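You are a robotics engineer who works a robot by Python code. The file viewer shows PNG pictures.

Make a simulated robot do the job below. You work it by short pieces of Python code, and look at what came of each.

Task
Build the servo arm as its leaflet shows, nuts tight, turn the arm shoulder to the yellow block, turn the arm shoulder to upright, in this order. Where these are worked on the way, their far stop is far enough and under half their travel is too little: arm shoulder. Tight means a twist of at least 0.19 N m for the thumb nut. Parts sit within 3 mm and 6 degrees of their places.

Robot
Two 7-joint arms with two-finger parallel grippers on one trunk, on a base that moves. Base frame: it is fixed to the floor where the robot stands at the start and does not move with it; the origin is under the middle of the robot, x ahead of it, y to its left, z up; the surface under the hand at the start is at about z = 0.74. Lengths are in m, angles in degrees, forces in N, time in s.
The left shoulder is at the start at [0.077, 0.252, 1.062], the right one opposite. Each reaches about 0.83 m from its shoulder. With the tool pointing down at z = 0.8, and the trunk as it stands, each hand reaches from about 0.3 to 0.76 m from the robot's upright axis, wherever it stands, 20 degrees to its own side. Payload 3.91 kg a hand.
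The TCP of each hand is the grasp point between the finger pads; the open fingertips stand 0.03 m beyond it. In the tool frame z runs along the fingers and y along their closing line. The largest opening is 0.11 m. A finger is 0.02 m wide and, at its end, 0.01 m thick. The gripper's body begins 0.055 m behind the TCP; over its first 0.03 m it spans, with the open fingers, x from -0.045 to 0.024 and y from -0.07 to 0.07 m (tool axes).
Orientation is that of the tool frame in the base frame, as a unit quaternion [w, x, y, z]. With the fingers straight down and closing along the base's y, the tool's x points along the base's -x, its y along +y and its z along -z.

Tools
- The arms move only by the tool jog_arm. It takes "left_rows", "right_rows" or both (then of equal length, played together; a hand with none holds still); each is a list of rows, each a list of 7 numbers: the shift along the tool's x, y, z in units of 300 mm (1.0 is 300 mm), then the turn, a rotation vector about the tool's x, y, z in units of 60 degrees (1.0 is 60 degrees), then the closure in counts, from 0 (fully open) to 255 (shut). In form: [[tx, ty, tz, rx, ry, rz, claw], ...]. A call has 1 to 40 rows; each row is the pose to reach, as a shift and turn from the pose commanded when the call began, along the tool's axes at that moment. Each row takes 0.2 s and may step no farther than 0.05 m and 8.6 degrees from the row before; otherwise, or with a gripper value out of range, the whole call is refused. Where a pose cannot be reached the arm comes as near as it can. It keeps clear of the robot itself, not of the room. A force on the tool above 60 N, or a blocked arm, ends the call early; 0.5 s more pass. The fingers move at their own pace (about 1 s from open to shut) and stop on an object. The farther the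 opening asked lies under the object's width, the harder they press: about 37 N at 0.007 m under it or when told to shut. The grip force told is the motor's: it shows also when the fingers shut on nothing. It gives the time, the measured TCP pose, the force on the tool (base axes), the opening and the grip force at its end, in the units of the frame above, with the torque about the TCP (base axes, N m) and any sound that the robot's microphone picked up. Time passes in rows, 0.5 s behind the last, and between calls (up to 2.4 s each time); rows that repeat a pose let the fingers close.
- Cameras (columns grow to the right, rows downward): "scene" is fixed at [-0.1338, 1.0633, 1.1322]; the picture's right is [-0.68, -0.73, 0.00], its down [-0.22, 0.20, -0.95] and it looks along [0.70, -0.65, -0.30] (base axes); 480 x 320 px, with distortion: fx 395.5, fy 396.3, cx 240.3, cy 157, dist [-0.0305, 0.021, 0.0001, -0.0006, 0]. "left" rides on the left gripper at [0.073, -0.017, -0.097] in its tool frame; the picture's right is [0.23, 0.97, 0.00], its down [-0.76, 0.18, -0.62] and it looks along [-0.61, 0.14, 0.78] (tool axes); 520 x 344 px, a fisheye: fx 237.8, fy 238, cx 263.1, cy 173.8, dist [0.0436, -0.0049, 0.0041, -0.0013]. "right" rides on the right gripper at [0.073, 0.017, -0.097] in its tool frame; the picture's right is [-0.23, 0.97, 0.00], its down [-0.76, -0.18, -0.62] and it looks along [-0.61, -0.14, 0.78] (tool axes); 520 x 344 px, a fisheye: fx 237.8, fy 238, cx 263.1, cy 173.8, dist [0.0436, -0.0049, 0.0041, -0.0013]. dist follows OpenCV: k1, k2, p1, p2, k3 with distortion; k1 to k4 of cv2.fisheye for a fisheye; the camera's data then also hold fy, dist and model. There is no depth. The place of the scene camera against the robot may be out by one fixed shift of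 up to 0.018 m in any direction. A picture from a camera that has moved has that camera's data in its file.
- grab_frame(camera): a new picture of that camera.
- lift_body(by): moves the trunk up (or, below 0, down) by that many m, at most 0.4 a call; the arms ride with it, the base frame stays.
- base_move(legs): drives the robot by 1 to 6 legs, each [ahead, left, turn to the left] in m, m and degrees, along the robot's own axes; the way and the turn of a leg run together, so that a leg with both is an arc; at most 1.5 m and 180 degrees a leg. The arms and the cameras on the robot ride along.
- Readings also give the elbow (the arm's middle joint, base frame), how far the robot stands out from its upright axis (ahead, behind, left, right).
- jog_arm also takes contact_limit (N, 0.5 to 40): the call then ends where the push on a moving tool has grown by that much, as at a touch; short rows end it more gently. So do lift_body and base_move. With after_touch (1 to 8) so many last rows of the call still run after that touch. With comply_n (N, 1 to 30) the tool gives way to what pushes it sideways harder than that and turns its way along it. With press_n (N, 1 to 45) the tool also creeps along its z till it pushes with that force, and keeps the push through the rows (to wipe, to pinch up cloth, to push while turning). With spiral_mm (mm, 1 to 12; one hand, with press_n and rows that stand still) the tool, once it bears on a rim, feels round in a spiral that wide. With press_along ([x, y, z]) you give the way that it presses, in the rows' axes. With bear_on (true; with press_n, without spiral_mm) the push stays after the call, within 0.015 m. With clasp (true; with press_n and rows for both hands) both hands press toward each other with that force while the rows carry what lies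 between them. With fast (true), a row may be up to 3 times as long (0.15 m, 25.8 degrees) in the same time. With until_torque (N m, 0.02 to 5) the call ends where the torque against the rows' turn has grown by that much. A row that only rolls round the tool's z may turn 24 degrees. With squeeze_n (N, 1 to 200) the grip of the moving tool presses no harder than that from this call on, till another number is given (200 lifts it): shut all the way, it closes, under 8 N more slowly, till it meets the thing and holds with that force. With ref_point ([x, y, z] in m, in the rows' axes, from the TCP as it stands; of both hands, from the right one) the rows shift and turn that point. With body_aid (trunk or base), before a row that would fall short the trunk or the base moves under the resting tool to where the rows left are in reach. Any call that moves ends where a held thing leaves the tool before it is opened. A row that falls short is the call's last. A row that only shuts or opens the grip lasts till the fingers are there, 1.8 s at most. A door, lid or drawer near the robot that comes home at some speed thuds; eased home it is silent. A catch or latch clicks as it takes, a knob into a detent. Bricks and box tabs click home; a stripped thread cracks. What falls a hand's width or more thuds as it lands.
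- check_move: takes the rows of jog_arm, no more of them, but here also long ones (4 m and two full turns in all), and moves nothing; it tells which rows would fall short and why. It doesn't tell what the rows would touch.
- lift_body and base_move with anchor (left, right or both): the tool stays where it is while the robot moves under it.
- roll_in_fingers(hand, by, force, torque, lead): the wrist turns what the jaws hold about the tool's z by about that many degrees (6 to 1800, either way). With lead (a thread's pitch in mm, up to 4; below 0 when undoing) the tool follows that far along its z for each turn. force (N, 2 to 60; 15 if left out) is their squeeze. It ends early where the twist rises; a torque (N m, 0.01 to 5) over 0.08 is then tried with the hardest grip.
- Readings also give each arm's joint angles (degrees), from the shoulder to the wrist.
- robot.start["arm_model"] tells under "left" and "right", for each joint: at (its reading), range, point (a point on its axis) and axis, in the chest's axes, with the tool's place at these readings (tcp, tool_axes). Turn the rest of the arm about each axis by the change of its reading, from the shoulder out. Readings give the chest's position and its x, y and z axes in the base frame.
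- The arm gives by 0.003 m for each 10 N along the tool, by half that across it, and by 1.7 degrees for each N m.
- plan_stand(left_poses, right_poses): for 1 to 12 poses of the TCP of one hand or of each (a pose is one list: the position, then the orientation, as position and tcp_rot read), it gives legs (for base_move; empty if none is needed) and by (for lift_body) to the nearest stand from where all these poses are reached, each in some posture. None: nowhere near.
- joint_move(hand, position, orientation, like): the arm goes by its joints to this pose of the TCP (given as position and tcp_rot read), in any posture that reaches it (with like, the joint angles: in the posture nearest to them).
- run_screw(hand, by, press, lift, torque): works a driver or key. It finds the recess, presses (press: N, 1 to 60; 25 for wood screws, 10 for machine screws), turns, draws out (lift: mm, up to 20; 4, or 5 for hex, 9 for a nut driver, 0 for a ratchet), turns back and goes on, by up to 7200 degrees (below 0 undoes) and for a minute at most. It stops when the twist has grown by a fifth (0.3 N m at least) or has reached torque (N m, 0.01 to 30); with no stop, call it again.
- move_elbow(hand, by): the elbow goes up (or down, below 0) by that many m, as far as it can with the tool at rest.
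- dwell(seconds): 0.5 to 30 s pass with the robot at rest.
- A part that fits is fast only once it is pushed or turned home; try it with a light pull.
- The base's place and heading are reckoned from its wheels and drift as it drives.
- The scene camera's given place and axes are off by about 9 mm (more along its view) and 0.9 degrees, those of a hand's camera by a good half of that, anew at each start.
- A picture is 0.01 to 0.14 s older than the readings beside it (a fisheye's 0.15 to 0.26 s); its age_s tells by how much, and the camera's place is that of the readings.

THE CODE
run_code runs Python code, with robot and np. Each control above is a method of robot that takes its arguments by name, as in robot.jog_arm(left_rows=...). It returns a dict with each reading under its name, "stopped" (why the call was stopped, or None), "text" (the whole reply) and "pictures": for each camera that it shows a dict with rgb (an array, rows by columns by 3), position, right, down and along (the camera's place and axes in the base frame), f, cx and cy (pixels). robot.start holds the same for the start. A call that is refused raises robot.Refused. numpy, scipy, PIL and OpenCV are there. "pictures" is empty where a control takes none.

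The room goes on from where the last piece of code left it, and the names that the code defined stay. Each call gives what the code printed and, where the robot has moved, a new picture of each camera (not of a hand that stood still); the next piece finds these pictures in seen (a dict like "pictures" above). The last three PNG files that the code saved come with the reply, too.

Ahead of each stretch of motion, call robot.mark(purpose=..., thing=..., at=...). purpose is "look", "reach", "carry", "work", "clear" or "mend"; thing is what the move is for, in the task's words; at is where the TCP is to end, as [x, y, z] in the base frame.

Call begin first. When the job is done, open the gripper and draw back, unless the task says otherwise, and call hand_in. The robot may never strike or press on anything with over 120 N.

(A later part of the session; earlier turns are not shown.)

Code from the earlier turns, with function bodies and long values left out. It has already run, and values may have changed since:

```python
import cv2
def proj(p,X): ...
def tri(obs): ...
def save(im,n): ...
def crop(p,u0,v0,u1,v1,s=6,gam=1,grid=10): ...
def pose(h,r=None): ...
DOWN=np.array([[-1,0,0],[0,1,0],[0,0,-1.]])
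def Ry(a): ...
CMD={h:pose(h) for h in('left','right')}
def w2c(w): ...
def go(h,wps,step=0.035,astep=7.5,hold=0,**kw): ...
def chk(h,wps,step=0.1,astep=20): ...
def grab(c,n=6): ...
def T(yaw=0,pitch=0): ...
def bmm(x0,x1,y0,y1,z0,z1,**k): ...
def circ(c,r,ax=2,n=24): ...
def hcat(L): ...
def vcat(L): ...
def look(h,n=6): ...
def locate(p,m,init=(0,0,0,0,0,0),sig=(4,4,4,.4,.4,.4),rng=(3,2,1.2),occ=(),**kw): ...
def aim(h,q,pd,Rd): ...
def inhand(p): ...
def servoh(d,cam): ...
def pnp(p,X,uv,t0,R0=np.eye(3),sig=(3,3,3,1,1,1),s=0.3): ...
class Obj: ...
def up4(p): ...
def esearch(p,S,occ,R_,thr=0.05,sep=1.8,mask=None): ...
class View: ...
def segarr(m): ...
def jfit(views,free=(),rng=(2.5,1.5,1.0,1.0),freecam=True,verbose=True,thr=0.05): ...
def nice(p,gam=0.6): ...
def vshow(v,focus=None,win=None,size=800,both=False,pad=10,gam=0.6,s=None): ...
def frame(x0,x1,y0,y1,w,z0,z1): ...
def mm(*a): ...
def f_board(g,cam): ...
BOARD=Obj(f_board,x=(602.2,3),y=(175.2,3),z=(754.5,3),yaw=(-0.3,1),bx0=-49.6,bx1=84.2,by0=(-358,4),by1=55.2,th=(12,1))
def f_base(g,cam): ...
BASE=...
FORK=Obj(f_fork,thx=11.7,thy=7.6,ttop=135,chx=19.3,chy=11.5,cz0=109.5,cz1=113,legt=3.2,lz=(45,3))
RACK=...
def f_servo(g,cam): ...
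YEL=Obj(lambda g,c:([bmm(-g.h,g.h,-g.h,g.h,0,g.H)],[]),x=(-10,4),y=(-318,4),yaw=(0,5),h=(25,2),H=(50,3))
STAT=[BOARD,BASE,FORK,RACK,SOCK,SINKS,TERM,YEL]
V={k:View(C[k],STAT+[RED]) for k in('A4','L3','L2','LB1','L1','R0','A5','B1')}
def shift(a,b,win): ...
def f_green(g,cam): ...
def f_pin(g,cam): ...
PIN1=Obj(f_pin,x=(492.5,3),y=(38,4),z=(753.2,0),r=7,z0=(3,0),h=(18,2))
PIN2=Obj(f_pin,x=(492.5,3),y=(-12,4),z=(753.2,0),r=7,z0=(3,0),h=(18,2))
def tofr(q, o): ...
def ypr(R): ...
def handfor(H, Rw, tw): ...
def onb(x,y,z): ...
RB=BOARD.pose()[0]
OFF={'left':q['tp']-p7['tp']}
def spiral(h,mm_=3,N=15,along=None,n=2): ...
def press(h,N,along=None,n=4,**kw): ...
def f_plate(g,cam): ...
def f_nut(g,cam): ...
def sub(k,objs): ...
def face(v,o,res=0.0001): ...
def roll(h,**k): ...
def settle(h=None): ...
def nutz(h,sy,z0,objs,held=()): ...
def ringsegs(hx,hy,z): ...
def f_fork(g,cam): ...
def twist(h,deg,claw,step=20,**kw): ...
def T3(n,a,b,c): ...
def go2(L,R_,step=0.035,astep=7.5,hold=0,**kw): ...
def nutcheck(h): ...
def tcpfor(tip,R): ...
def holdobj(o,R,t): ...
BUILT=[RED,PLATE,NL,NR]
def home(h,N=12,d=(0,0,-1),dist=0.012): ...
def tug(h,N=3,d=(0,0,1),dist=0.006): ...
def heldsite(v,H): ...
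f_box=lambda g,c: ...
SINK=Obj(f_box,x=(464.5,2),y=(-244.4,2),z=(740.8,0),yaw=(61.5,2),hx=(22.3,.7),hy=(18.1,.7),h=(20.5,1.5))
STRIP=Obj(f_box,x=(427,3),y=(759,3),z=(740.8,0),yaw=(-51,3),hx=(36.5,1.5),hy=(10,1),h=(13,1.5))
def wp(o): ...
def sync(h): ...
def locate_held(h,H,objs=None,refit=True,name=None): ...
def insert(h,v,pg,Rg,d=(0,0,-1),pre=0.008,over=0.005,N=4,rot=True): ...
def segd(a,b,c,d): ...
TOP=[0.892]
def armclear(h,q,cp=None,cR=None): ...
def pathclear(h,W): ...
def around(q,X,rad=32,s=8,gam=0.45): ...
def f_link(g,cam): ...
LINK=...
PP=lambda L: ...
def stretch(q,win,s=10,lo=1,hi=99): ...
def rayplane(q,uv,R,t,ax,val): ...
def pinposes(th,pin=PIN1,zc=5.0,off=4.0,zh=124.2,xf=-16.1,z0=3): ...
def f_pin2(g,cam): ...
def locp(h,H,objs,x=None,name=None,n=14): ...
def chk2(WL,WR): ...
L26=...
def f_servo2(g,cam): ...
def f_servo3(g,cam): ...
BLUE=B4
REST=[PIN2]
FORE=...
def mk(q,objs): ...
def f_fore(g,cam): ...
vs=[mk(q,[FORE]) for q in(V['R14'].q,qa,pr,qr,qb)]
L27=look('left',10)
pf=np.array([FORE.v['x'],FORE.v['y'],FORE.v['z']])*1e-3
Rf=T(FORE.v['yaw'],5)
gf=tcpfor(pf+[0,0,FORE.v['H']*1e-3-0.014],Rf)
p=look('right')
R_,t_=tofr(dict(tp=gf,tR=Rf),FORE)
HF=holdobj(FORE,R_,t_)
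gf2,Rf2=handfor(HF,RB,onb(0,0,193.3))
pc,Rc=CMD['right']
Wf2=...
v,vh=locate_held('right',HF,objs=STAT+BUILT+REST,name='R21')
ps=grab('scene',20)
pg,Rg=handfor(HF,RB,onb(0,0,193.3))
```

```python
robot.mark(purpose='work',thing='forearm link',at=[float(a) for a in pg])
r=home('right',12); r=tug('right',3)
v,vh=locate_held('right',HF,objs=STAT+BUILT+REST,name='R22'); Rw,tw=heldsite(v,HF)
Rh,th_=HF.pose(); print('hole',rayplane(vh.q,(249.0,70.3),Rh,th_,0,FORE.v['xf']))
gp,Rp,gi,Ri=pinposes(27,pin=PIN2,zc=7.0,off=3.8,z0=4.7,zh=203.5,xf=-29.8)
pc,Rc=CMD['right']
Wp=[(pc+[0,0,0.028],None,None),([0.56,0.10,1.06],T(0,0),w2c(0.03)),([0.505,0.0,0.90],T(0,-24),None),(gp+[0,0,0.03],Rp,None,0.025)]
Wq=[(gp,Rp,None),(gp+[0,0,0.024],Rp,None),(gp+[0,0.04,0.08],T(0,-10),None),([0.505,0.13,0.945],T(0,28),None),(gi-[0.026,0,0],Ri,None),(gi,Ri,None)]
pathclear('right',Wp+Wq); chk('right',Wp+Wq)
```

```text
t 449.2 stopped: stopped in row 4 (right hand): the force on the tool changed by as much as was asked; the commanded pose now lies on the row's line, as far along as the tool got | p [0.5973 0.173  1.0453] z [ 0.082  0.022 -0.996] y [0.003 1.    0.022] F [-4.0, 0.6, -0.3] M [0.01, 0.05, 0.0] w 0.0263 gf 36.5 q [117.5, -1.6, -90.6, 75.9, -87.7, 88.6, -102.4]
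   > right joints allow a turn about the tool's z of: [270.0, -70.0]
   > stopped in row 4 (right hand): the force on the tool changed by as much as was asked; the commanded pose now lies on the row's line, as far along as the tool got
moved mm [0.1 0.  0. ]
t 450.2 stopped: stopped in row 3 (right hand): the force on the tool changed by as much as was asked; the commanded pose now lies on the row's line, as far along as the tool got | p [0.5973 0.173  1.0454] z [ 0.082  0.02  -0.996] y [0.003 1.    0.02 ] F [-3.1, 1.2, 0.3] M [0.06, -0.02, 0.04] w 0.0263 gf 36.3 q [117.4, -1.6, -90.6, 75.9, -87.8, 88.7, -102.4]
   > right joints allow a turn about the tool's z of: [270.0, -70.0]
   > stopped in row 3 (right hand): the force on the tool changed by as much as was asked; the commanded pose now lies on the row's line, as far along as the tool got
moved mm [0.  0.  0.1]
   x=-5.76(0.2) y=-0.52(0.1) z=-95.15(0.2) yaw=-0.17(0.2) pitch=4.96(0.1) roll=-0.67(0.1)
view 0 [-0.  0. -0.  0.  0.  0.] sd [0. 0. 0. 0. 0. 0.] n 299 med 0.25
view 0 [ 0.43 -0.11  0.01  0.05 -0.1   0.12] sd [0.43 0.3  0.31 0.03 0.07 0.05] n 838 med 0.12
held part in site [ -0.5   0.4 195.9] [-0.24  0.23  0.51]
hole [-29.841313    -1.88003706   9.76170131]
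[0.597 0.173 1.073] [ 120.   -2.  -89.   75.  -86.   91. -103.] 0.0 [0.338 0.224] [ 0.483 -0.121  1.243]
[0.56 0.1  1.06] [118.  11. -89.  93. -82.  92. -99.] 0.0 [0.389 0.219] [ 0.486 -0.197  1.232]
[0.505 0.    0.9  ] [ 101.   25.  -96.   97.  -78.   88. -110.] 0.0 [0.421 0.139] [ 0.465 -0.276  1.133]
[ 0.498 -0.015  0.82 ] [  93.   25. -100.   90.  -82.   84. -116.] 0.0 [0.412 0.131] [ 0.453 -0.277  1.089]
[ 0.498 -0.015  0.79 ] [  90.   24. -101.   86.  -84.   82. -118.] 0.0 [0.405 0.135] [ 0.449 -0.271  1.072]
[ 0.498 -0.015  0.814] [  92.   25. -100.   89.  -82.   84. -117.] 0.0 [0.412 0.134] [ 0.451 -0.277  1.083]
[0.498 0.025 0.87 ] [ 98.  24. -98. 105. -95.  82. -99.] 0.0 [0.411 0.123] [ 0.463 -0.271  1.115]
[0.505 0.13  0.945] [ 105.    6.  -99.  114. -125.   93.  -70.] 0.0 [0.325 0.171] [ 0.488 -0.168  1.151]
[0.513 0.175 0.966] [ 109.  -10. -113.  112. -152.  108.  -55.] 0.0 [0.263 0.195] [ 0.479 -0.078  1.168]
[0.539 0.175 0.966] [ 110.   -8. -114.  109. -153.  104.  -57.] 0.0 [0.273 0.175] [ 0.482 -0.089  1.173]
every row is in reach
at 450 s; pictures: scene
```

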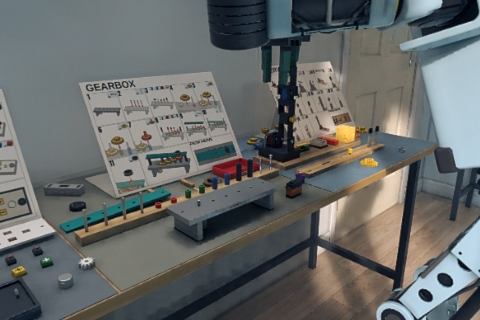

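```python
FORE.parent=BOARD; FORE.set(x=(0,.5),y=(0,.5),z=(195.3,1),yaw=(0,.3)); BUILT.append(FORE); TOP[0]=1.035
robot.mark(purpose='clear',thing='forearm link',at=[float(a) for a in Wp[0][0]])
r=go('right',[(pc,None,w2c(0.04))],hold=1)
robot.mark(purpose='reach',thing='second yellow pin',at=[float(a) for a in gp])
Wp[0]=(pc+[0,0,0.032],None,None,0.02)
Wp[1]=([0.565,0.11,1.075],T(0,0),None)
Wp[2]=([0.505,0.0,0.90],T(0,-24),w2c(0.03))
r=go('right',Wp,hold=2)
p=look('right',10); v=View(p,STAT+BUILT+REST,sig=(1.5,1.5,1.5,.3,.3,.3)); jfit([v],rng=(4,2.5,1.5,1)); V['R23']=v
PIN2.sd.update(r=0,z0=0,h=0); PIN2.set(r=(7.45,0),z0=(4.8,0),h=(18.2,0)); w=sub('R23',[PIN2]); jfit([w],[PIN2],freecam=False,rng=(2,1,1))
save(vshow(v,focus=[PIN2],both=True,pad=35),'b.png')
```

```text
t 451.1 stopped: None | p [0.5994 0.1732 1.0455] z [ 0.076  0.014 -0.997] y [0.003 1.    0.014] F [-0.3, 0.2, 0.0] M [-0.03, 0.0, 0.0] w 0.04 gf 0.1 q [117.5, -1.8, -90.7, 75.3, -87.5, 89.1, -102.8]
   > right joints allow a turn about the tool's z of: [270.0, -70.0]
t 454.7 stopped: None | p [ 0.4991 -0.0169  0.8235] z [-0.453 -0.006 -0.891] y [-0.001  1.    -0.006] F [0.9, -0.3, -0.3] M [0.02, -0.02, -0.02] w 0.0299 gf 0.1 q [92.1, 25.2, -98.5, 90.0, -82.7, 85.4, -116.1]
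   > right joints allow a turn about the tool's z of: [300.0, -50.0]
view 0 [ 0.56 -0.84 -1.7   0.07  0.39 -0.08] sd [0.3  0.23 0.14 0.02 0.09 0.04] n 581 med 0.14
   x=490.09(0.1) y=-14.72(0.1)
view 0 [ 0.56 -0.84 -1.7   0.07  0.39 -0.08] sd [0. 0. 0. 0. 0. 0.] n 15 med 0.25
at 455 s; pictures: scene, right, b.png
```

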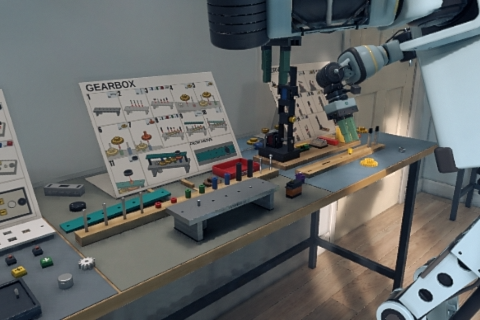

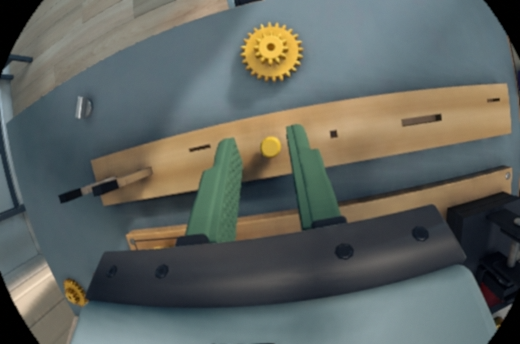

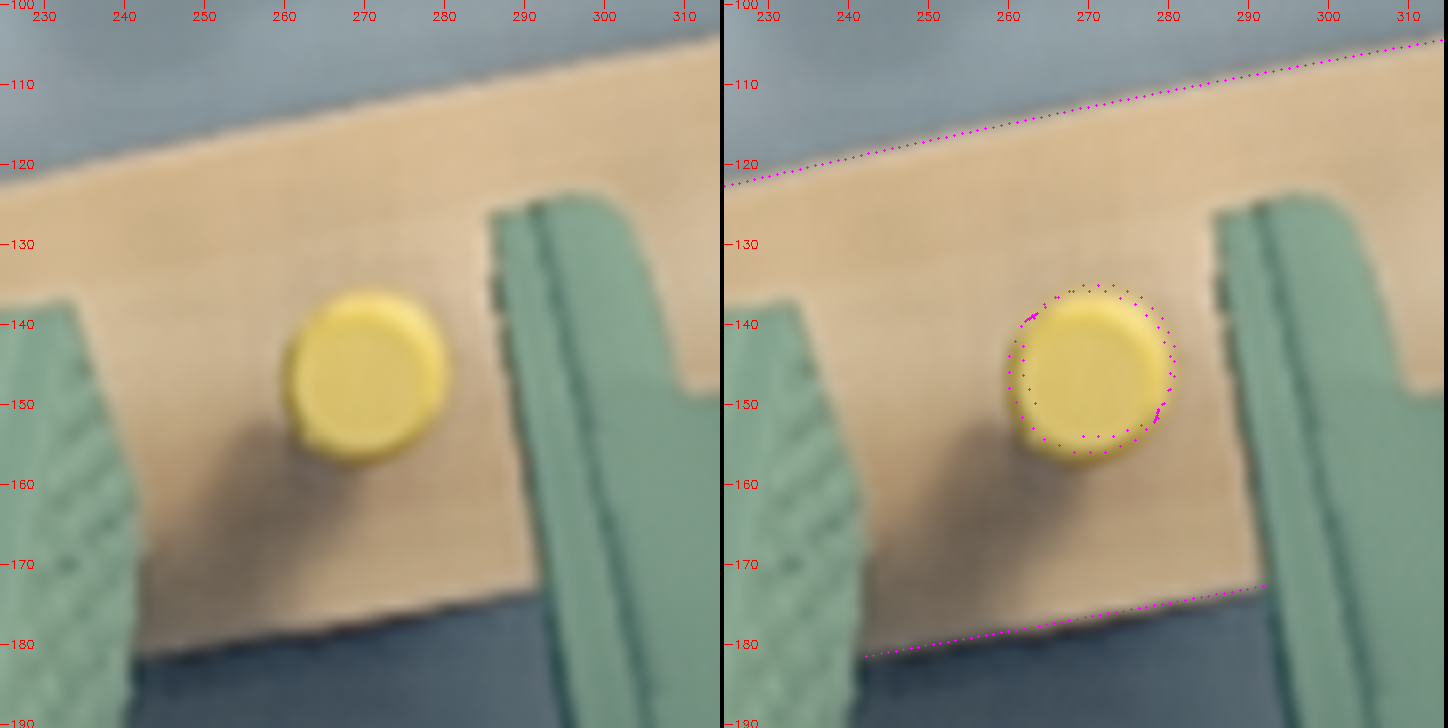

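```python
PIN2.set(x=490.7,y=-15.0)
gp,Rp,gi,Ri=pinposes(27,pin=PIN2,zc=6.3,off=3.8,z0=4.7,zh=205,xf=-29.8)
pc,Rc=aim('right',v.q,gp,Rp); print(gp,pc)
r=go('right',[(pc+[0,0,0.01],Rc,None,0.02),(pc,Rc,w2c(0.025),0.01)],hold=1)
r=go('right',[(pc,Rc,255)],squeeze_n=12)
r=go('right',[(pc,Rc,255)],squeeze_n=35,hold=2)
p=look('right',10); v=View(p,STAT+BUILT,sig=(1.5,1.5,1.5,.3,.3,.3)); jfit([v],rng=(3,2,1.5,1)); V['R24']=v
R_,t_=tofr(v.q,PIN2); HP2=holdobj(PIN2,R_,t_); print(HP2.v)
vh=View(inhand(p),[HP2]); save(vshow(vh,focus=[HP2],both=True,pad=25),'b.png')
```

```text
[ 0.49825069 -0.015       0.78970089] [ 0.49667086 -0.01382403  0.78805764]
t 455.7 stopped: None | p [ 0.4979 -0.0144  0.7909] z [-0.448  0.005 -0.894] y [0.007 1.    0.003] F [0.3, 0.3, -0.1] M [0.02, -0.03, 0.0] w 0.0252 gf 0.1 q [89.0, 24.1, -99.5, 86.9, -85.0, 82.6, -117.6]
   > right joints allow a turn about the tool's z of: [290.0, -50.0]
t 456.8 stopped: None | p [ 0.4978 -0.0143  0.7908] z [-0.448  0.005 -0.894] y [0.007 1.    0.003] F [0.2, -0.9, 0.2] M [-0.03, -0.01, -0.05] w 0.014 gf 8.9 q [89.0, 24.1, -99.5, 86.9, -85.0, 82.6, -117.6]
   > right joints allow a turn about the tool's z of: [290.0, -50.0]
t 457.5 stopped: None | p [ 0.4978 -0.0143  0.7908] z [-0.448  0.005 -0.894] y [0.007 1.    0.003] F [0.3, 0.3, -0.3] M [0.02, 0.0, 0.0] w 0.0137 gf 37.1 q [89.0, 24.1, -99.5, 86.9, -85.0, 82.6, -117.6]
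   > right joints allow a turn about the tool's z of: [290.0, -50.0]
view 0 [ 0.85 -1.9  -1.26  0.13  0.27 -0.17] sd [0.57 0.48 0.28 0.03 0.21 0.07] n 300 med 0.13
{'x': 9.892665181407015, 'y': 0.43222049662253653, 'z': -35.78583974538253, 'r': 7.45, 'z0': 4.8, 'h': 18.2, 'yaw': 0.4, 'pitch': -26.93, 'roll': -0.16}
at 458 s; pictures: scene, right, b.png
```

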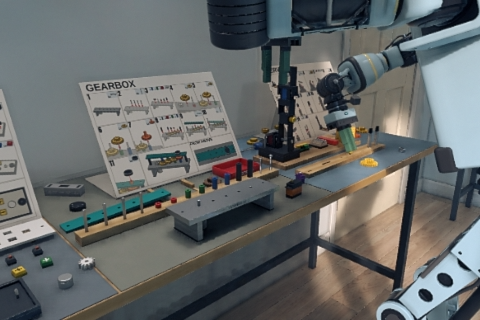

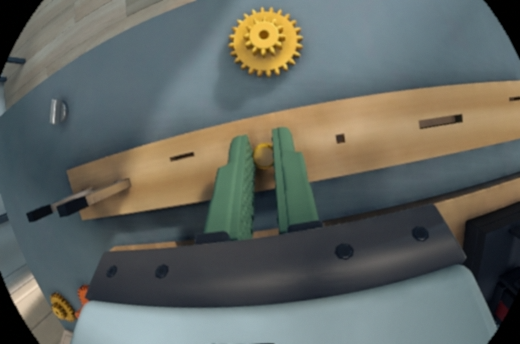

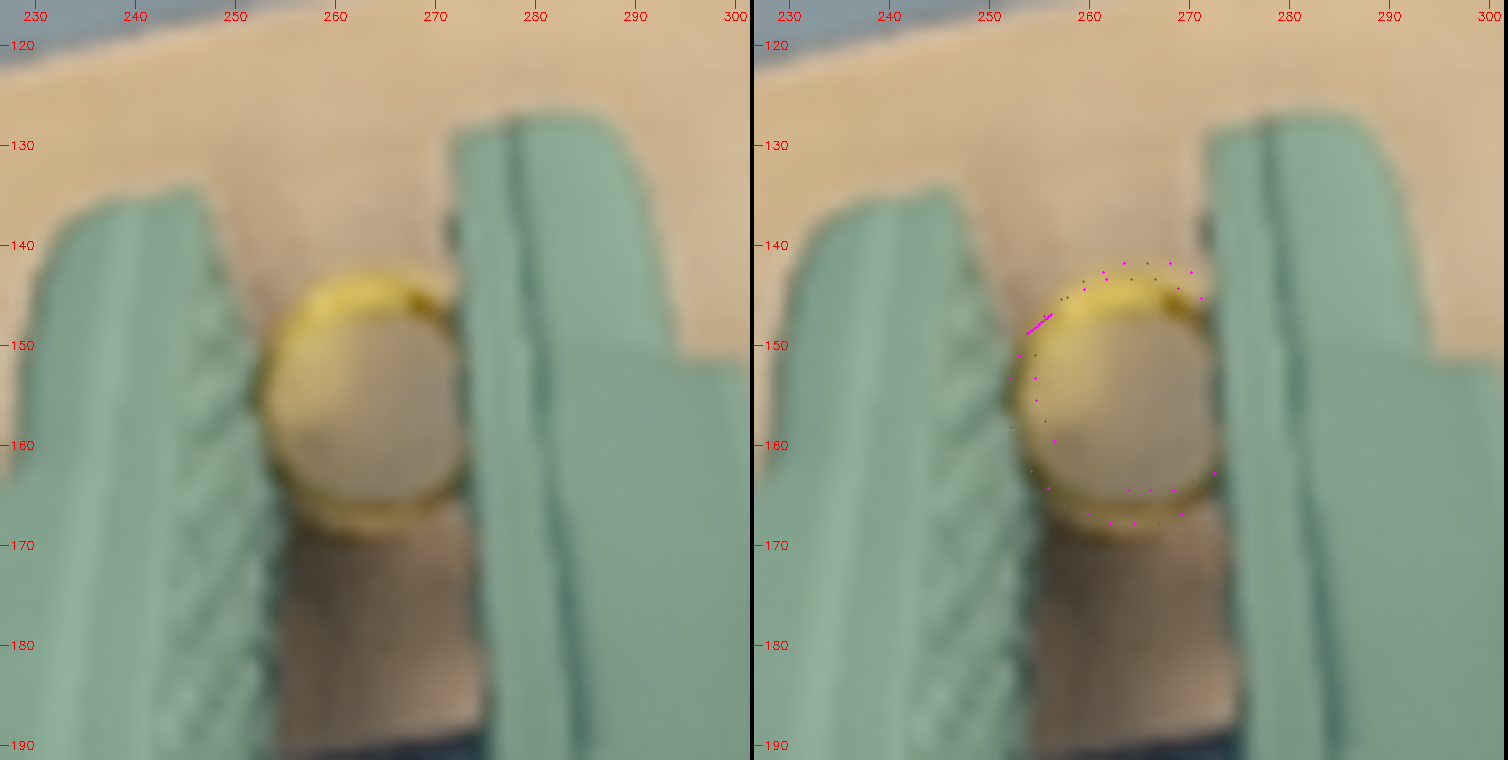

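```python
HP2.set(y=-0.1,x=10.2,yaw=0,roll=0)
gi,Ri=handfor(HP2,RB@Ry(-90),onb(-29.8+2.9,0,205)); print(gi,ypr(Ri@DOWN))
pc,Rc=CMD['right']
Wq=[(pc+[0,0,0.024],Rc,None,0.012),(pc+[0.0,0.04,0.08],T(0,-10),None),([0.50,0.13,0.95],T(0,28),None),(gi+[-0.03,0,0.014],Ri,None)]
chk('right',Wq+[(gi-[0.02,0,0],Ri,None),(gi,Ri,None)])
robot.mark(purpose='carry',thing='second yellow pin',at=[float(a) for a in gi])
r=go('right',Wq,hold=2)
v,Rw,tw=locp('right',HP2,[BASE,FORK,LINK,FORE,PIN1,BLUE],name='R25',n=20)
save(vshow(v,win=(205,0,305,230),size=1100,both=True,gam=0.45),'a.png')
save(stretch(v.q,(245,105,285,150),18,1,70),'b.png')
```

```text
[0.53773832 0.17493223 0.96748117] [ -0.14 -63.07   0.  ]
every row is in reach
t 461.3 stopped: None | p [0.5095 0.1743 0.9838] z [ 0.892 -0.004 -0.453] y [ 0.001  1.    -0.006] F [-0.3, -1.2, 1.0] M [0.01, 0.01, -0.07] w 0.0137 gf 37.3 q [118.0, -13.0, -115.7, 113.5, -142.8, 104.9, -48.0]
   > right joints allow a turn about the tool's z of: [240.0, -10.0]
view 0 [-1.58 -0.53  0.35  0.14  0.02 -0.24] sd [0.27 0.38 0.54 0.11 0.15 0.05] n 229 med 0.26
held part in site [-57.5   0.4 220.7] [ 83.93 -89.46 -83.8 ]
at 461 s; pictures: scene, right, a.png, b.png
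```

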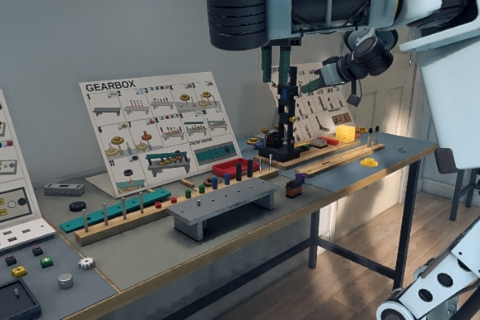

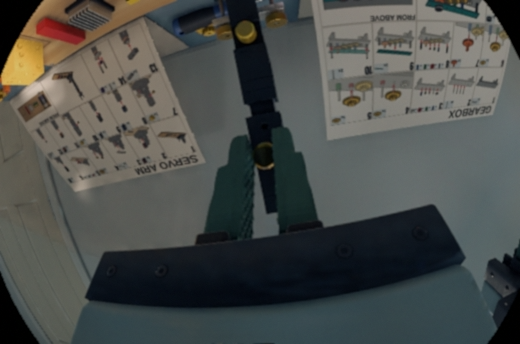

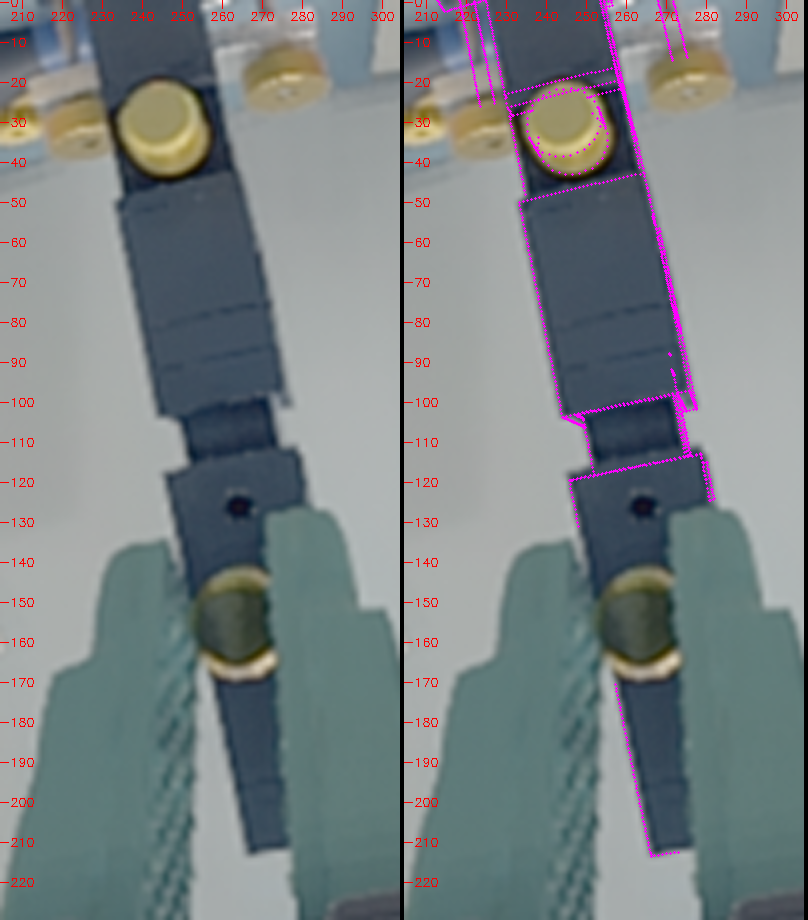

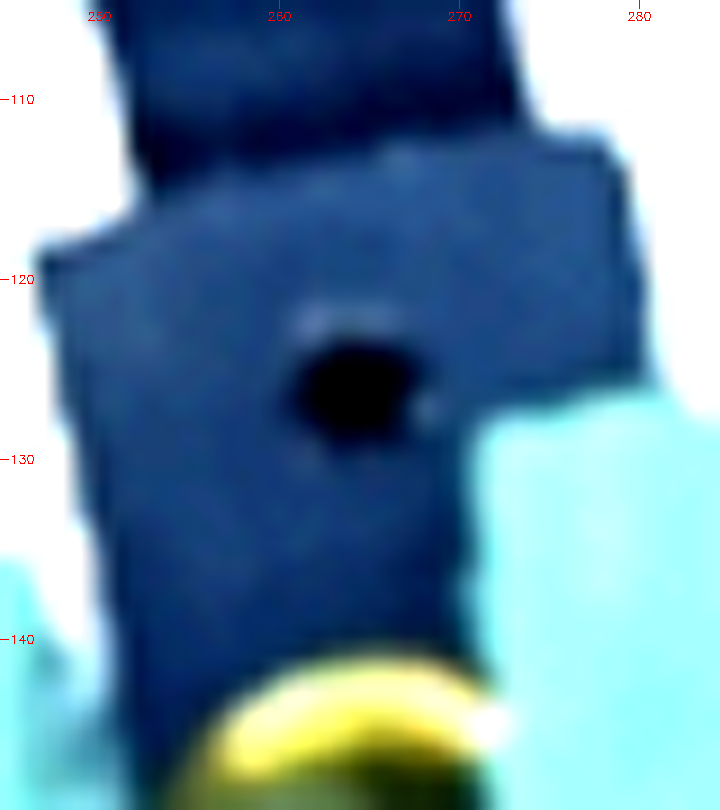

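```python
Rb_,tb_=BOARD.pose()
for x_ in(-29.8,-26): print(rayplane(v.q,(264.1,126.1),Rb_,tb_,0,x_))
hole=rayplane(v.q,(264.1,126.1),Rb_,tb_,0,-28.5)
sync('right')
d=RB@(np.array([-0.0269,hole[1]*1e-3,hole[2]*1e-3])-tw); pg=v.q['tp']+d; print(d)
pc=CMD['right'][0]+d
r=go('right',[(pc-[0.026,0,0],None,None,0.008),(pc-[0.019,0,0],None,None,0.004)],hold=2)
v,Rw,tw=locp('right',HP2,[BASE,FORK,LINK,FORE,PIN1,BLUE],x=v.x,name='R26',n=14)
```

```text
[-29.8          0.01650019 203.1281853 ]
[-26.          -0.3287433  203.11736315]
[ 0.03064653 -0.00056647 -0.01759679]
t 462.8 stopped: None | p [0.5195 0.1738 0.9645] z [ 0.89  -0.001 -0.457] y [-0.001  1.    -0.006] F [0.3, 0.9, -0.4] M [0.01, -0.03, 0.01] w 0.0137 gf 36.7 q [116.6, -13.0, -118.5, 111.0, -144.8, 102.2, -47.7]
   > right joints allow a turn about the tool's z of: [240.0, -10.0]
view 0 [ 0.55 -0.41 -0.09  0.11 -0.1  -0.27] sd [0.29 0.29 0.44 0.09 0.14 0.05] n 321 med 0.25
held part in site [-44.6  -0.9 202. ] [ 88.05 -89.41 -87.95]
at 463 s; pictures: scene, right
```

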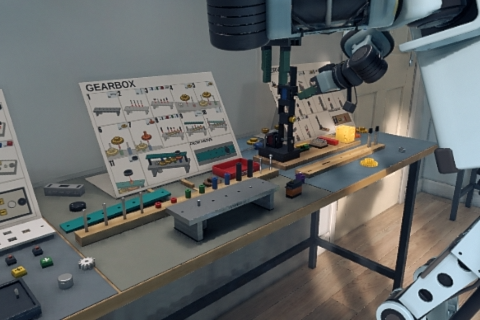

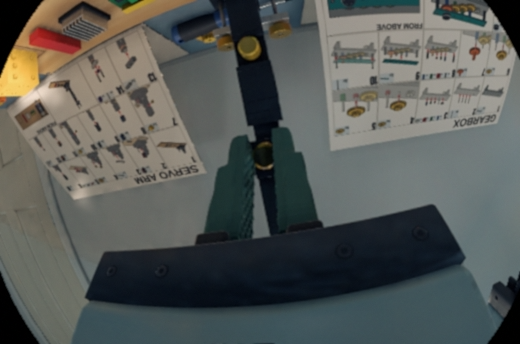

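```python
robot.mark(purpose='work',thing='second yellow pin',at=[float(a) for a in pg])
d=RB@(np.array([-0.0269,0,0.2032])-tw); pg=v.q['tp']+d; print(d)
pc=CMD['right'][0]+d
r=go('right',[(pc-[0.0165,0,0],None,None,0.003),(pc+[0.005,0,0],None,None,0.003)],contact_limit=5)
print('from goal',np.round((pose('right')[0]+OFF['right']-pg)*1e3,1))
```

```text
[0.0176528  0.00081332 0.00119836]
t 464.8 stopped: stopped in row 7 (right hand): the force on the tool changed by as much as was asked; the commanded pose now lies on the row's line, as far along as the tool got | p [0.5324 0.1748 0.9662] z [ 0.89  -0.001 -0.457] y [-0.001  1.    -0.006] F [-1.2, -0.3, -0.5] M [0.03, 0.06, -0.02] w 0.0137 gf 37.9 q [117.0, -12.4, -118.5, 109.6, -144.9, 100.3, -48.8]
   > right joints allow a turn about the tool's z of: [240.0, -10.0]
   > stopped in row 7 (right hand): the force on the tool changed by as much as was asked; the commanded pose now lies on the row's line, as far along as the tool got
from goal [-4.8  0.2  0.5]
at 465 s; pictures: scene, right
```

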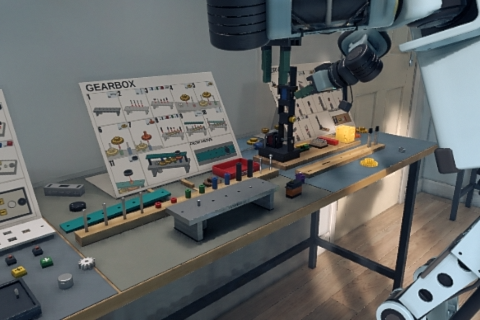

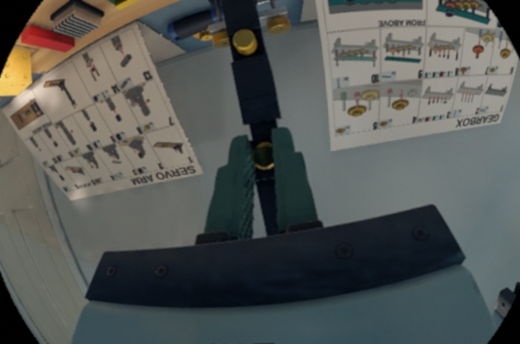

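```python
r=home('right',16,d=(1,0,0),dist=0.016)
print('from goal',np.round((pose('right')[0]+OFF['right']-pg)*1e3,1))
v,Rw,tw=locp('right',HP2,[BASE,FORK,LINK,FORE,PIN1,BLUE],x=v.x,name='R27',n=14)
save(vshow(v,win=(205,0,305,230),size=900,both=True,gam=0.45),'a.png')
```

```text
t 466.8 stopped: stopped in row 6 (right hand): the force on the tool changed by as much as was asked; the commanded pose now lies on the row's line, as far along as the tool got | p [0.538  0.1747 0.9657] z [ 0.889 -0.006 -0.458] y [ 0.002  1.    -0.008] F [-3.5, -2.3, 0.6] M [-0.05, -0.05, -0.09] w 0.0137 gf 37.5 q [117.2, -12.0, -118.6, 108.7, -144.8, 99.1, -49.5]
   > right joints allow a turn about the tool's z of: [240.0, -20.0]
   > heard: snap
   > stopped in row 6 (right hand): the force on the tool changed by as much as was asked; the commanded pose now lies on the row's line, as far along as the tool got
moved mm [ 5.6 -0.1 -0.5]
from goal [0.8 0.1 0. ]
view 0 [ 1.52 -2.24 -0.71  0.47 -0.13  0.09] sd [0.24 0.29 0.47 0.1  0.16 0.06] n 288 med 0.3
held part in site [-25.5  -0.3 203. ] [ 60.22 -89.54 -59.74]
at 467 s; pictures: scene, right, a.png
```

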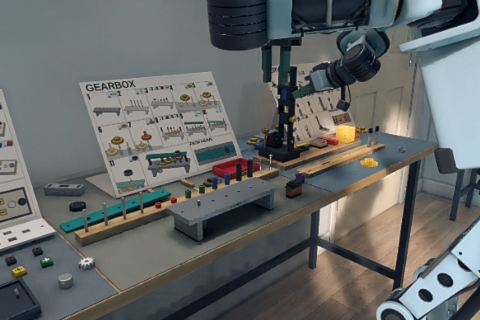

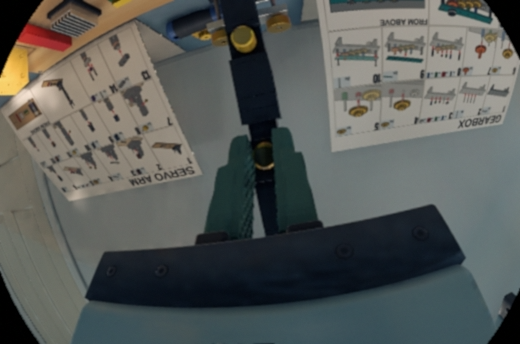

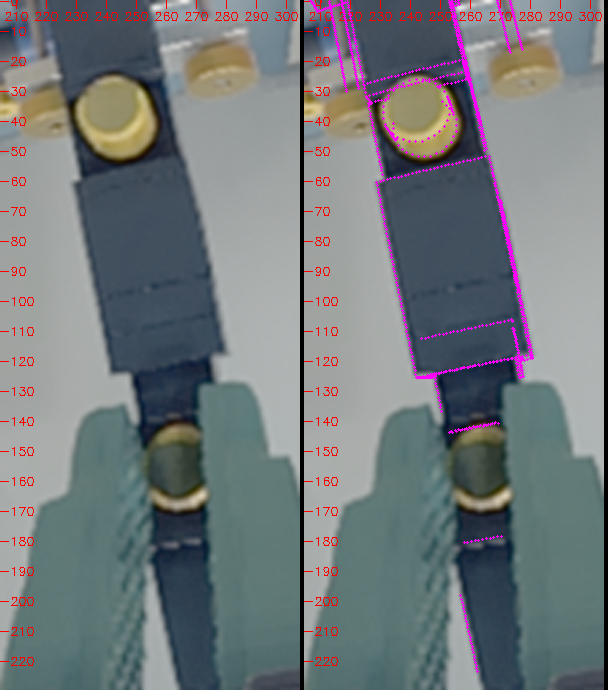

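```python
r=tug('right',3,d=(-1,0,0))
PIN2.parent=BOARD; PIN2.set(x=(-25.7,1),y=(0,.3),z=(203.2,.5),pitch=(-90,0)); BUILT.append(PIN2); REST=[]; FORE.set(z=(193.8,1))
for nm,p_ in(('L26',L26),('L27',L27)):
    w=View(p_,STAT+BUILT[:7],sig=(1.5,1.5,1.5,.2,.2,.2)); jfit([w],rng=(3,2,1.5,1)); V[nm]=w
def views_of(X,maxd=0.4):
    out=[]
    for k,v_ in V.items():
        q=v_.q; u=proj(q,np.array([X]))[0]; d=np.array(X)-q['position']; D=np.linalg.norm(d)
        if 15<u[0]<505 and 10<u[1]<215 and D<maxd and d@q['along']>0: out.append((D,k,np.round(u),round(np.degrees(np.arcsin(-d[2]/D))),round(np.degrees(np.arctan2(d[1],d[0])))))
    return sorted(out,key=lambda a:a[0])
def gallery(X,keys,rad=24,gam=0.5,n=3,sz=420):
    ims=[]
    for k in keys:
        im=cv2.resize(around(V[k].q,np.array([X]),rad=rad,s=8,gam=gam),(sz,sz)); cv2.putText(im,k,(sz-70,sz-10),0,0.7,(0,0,255),2); ims.append(im)
    while len(ims)%n: ims.append(ims[0]*0)
    return vcat([hcat(ims[i:i+n]) for i in range(0,len(ims),n)])
XO=[0.42,0.355,0.765]; XH=[0.406,-0.205,0.748]
for X in(XO,XH):
    for o in views_of(X): print(round(o[0],3),*o[1:])
    print()
save(gallery(XO,[o[1] for o in views_of(XO)][:9],rad=30),'a.png'); save(gallery(XH,[o[1] for o in views_of(XH)][:9],rad=20),'b.png')
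```

```text
t 468.0 stopped: stopped in row 3 (right hand): the force on the tool changed by as much as was asked; the commanded pose now lies on the row's line, as far along as the tool got | p [0.5378 0.1747 0.9656] z [ 0.89  -0.006 -0.457] y [ 0.002  1.    -0.008] F [1.0, 0.6, 0.0] M [-0.02, -0.03, 0.04] w 0.0137 gf 36.6 q [117.3, -12.1, -118.7, 108.8, -144.8, 99.4, -49.3]
   > right joints allow a turn about the tool's z of: [240.0, -20.0]
   > stopped in row 3 (right hand): the force on the tool changed by as much as was asked; the commanded pose now lies on the row's line, as far along as the tool got
moved mm [-0.2  0.  -0.1]
view 0 [-1.05 -0.6  -1.08 -0.31 -0.07  0.1 ] sd [0.84 0.74 0.77 0.09 0.11 0.15] n 191 med 0.13
view 0 [ 0.05 -0.33  0.19  0.01  0.01  0.07] sd [0.98 0.76 0.7  0.08 0.11 0.11] n 276 med 0.13
0.176 L12 [426. 183.] 35 67
0.214 L7 [469. 103.] 40 90
0.22 L5 [461. 104.] 41 88
0.24 L11 [386. 140.] 49 70
0.245 L4 [440.  69.] 49 92
0.257 L8 [429.  74.] 50 92
0.267 L26 [204.  83.] 69 -115
0.297 L14 [494. 183.] 26 77
0.366 L1 [246.  29.] 85 -22
0.376 L19 [ 57. 103.] 41 -87
0.381 L27 [220.  60.] 75 -116

0.197 R6 [171. 132.] 55 -171
0.205 R20 [381.  46.] 60 51
0.207 R15 [63. 72.] 45 -90
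0.239 R19 [365.  38.] 64 51
0.239 R14 [91. 52.] 52 -90
0.271 R24 [ 56. 110.] 37 -108
0.292 R23 [ 82. 106.] 42 -109
0.309 R9 [ 30. 123.] 31 -105
0.31 R10 [ 30. 123.] 31 -105
0.31 A5 [329.  37.] 74 37
0.326 R8 [ 52. 121.] 36 -105
at 468 s; pictures: scene, a.png, b.png
```

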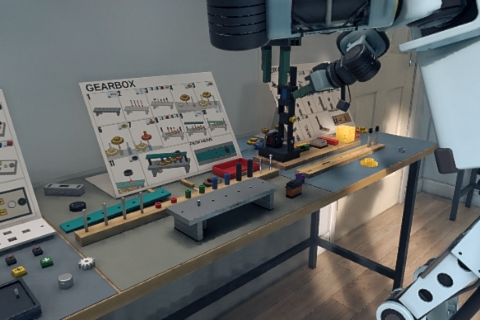

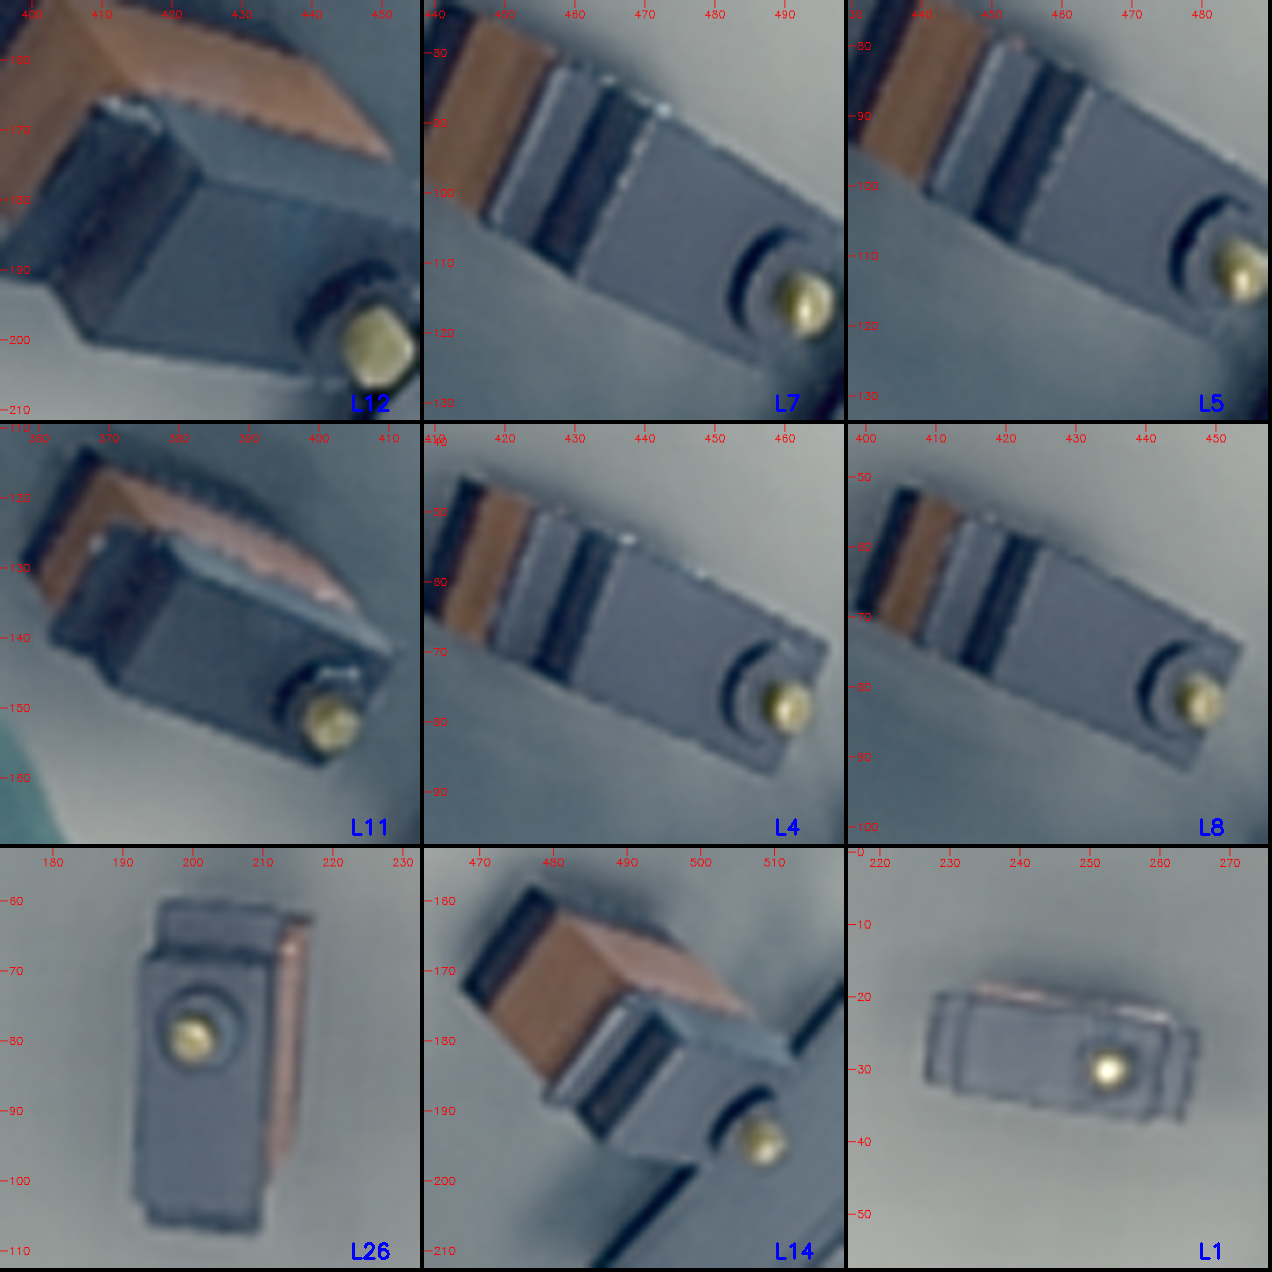

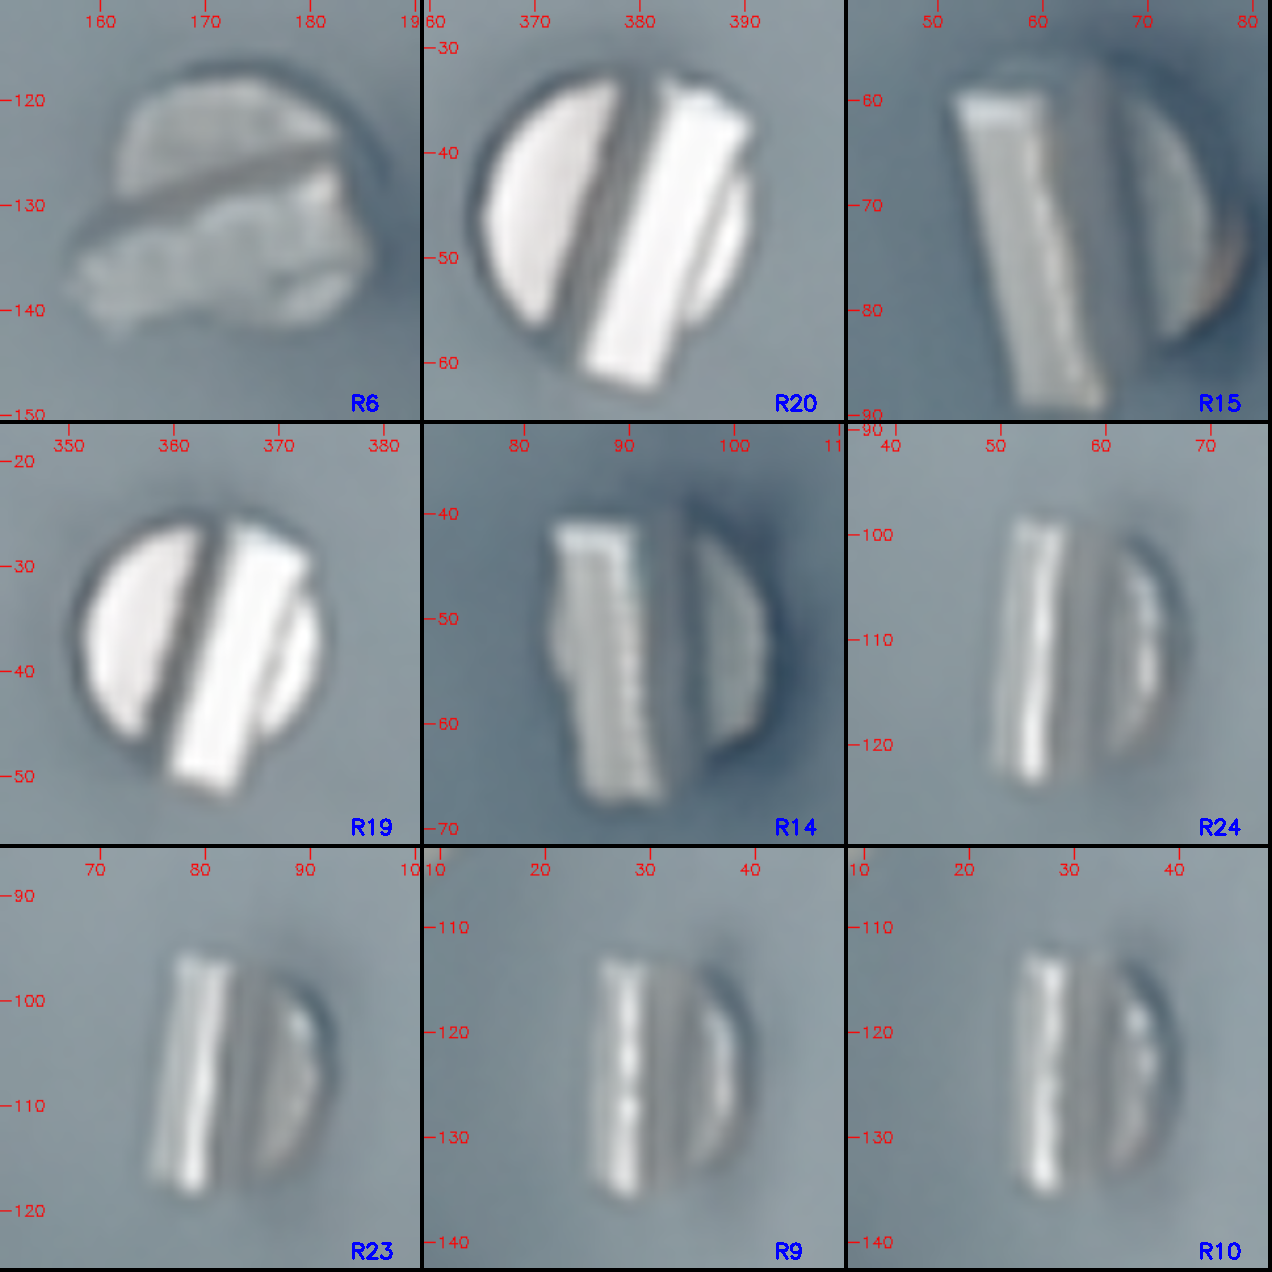

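```python
def f_oran(g,cam):
    bs=[bmm(-g.L/2,g.L/2,-g.W/2,g.W/2,0,g.b0),bmm(-g.L/2,g.L/2,-g.W/2,g.W/2,g.b0,g.b1),bmm(-g.L/2,g.L/2,-g.W/2,g.W/2,g.b1,g.H),
        bmm(-g.E,-g.L/2,-g.W/2+.5,g.W/2-.5,g.e1-2.5,g.e1),bmm(g.L/2,g.E,-g.W/2+.5,g.W/2-.5,g.e1-2.5,g.e1),bmm(g.sx-4.5,g.sx+4.5,-4.5,4.5,g.H,g.H+g.bh,edges=False),bmm(g.sx-2.2,g.sx+2.2,-2.2,2.2,g.H,g.sz-.2,edges=False)]
    return bs,circ(mm(g.sx,0,g.H+g.bh),g.br*1e-3,2,12)+circ(mm(g.sx,0,g.sz),g.sr*1e-3,2,10)
ORAN=Obj(f_oran,x=(420,3),y=(355,3),z=(740.8,0),yaw=(-90,4),L=(40.3,1),W=(20,.6),H=(36,1.5),b0=(7.5,1.5),b1=(24,2),E=(27,1.5),e1=(28,2),sx=(-10,1),bh=(2.5,1),br=(6.2,1),sz=(43,2),sr=(3,.4))
ko=['L26','L11','L4','L8','L12','L14','L1','L27']
print(tri([(V['L26'].q,(200,79.5)),(V['L11'].q,(401.7,152)),(V['L4'].q,(460.5,78)),(V['L1'].q,(252.7,30))]))
def f_horn(g,cam):
    return [bmm(-g.a,g.a,-g.b,g.b,g.t,g.h),bmm(-g.r*.7,g.r*.7,-g.r*.7,g.r*.7,0,g.t-.2,edges=False)],circ(mm(0,0,g.t),g.r*1e-3,2,20)
HORN=Obj(f_horn,x=(406,3),y=(-205,3),z=(740.8,0),yaw=(-26,5),a=(11.5,1),b=(3.3,1),t=(4,1.5),h=(12,1.5),r=(11,1))
kh=['R20','R15','R19','R14','R24','R23']
def grid(ws,o,n=3,sz=420,pad=8):
    ims=[cv2.resize(vshow(w,focus=[o],size=500,pad=pad),(sz,sz)) for w in ws]
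    while len(ims)%n: ims.append(ims[0]*0)
    return vcat([hcat(ims[i:i+n]) for i in range(0,len(ims),n)])
wo=[mk(V[k].q,[ORAN]) for k in ko]; wh=[mk(V[k].q,[HORN]) for k in kh]
save(grid(wo,ORAN),'a.png'); save(grid(wh,HORN),'b.png')
```

```text
(array([0.41854365, 0.36467362, 0.78302766]), [0.3, 0.7, 0.6, 0.2])
at 468 s; pictures: a.png, b.png
```

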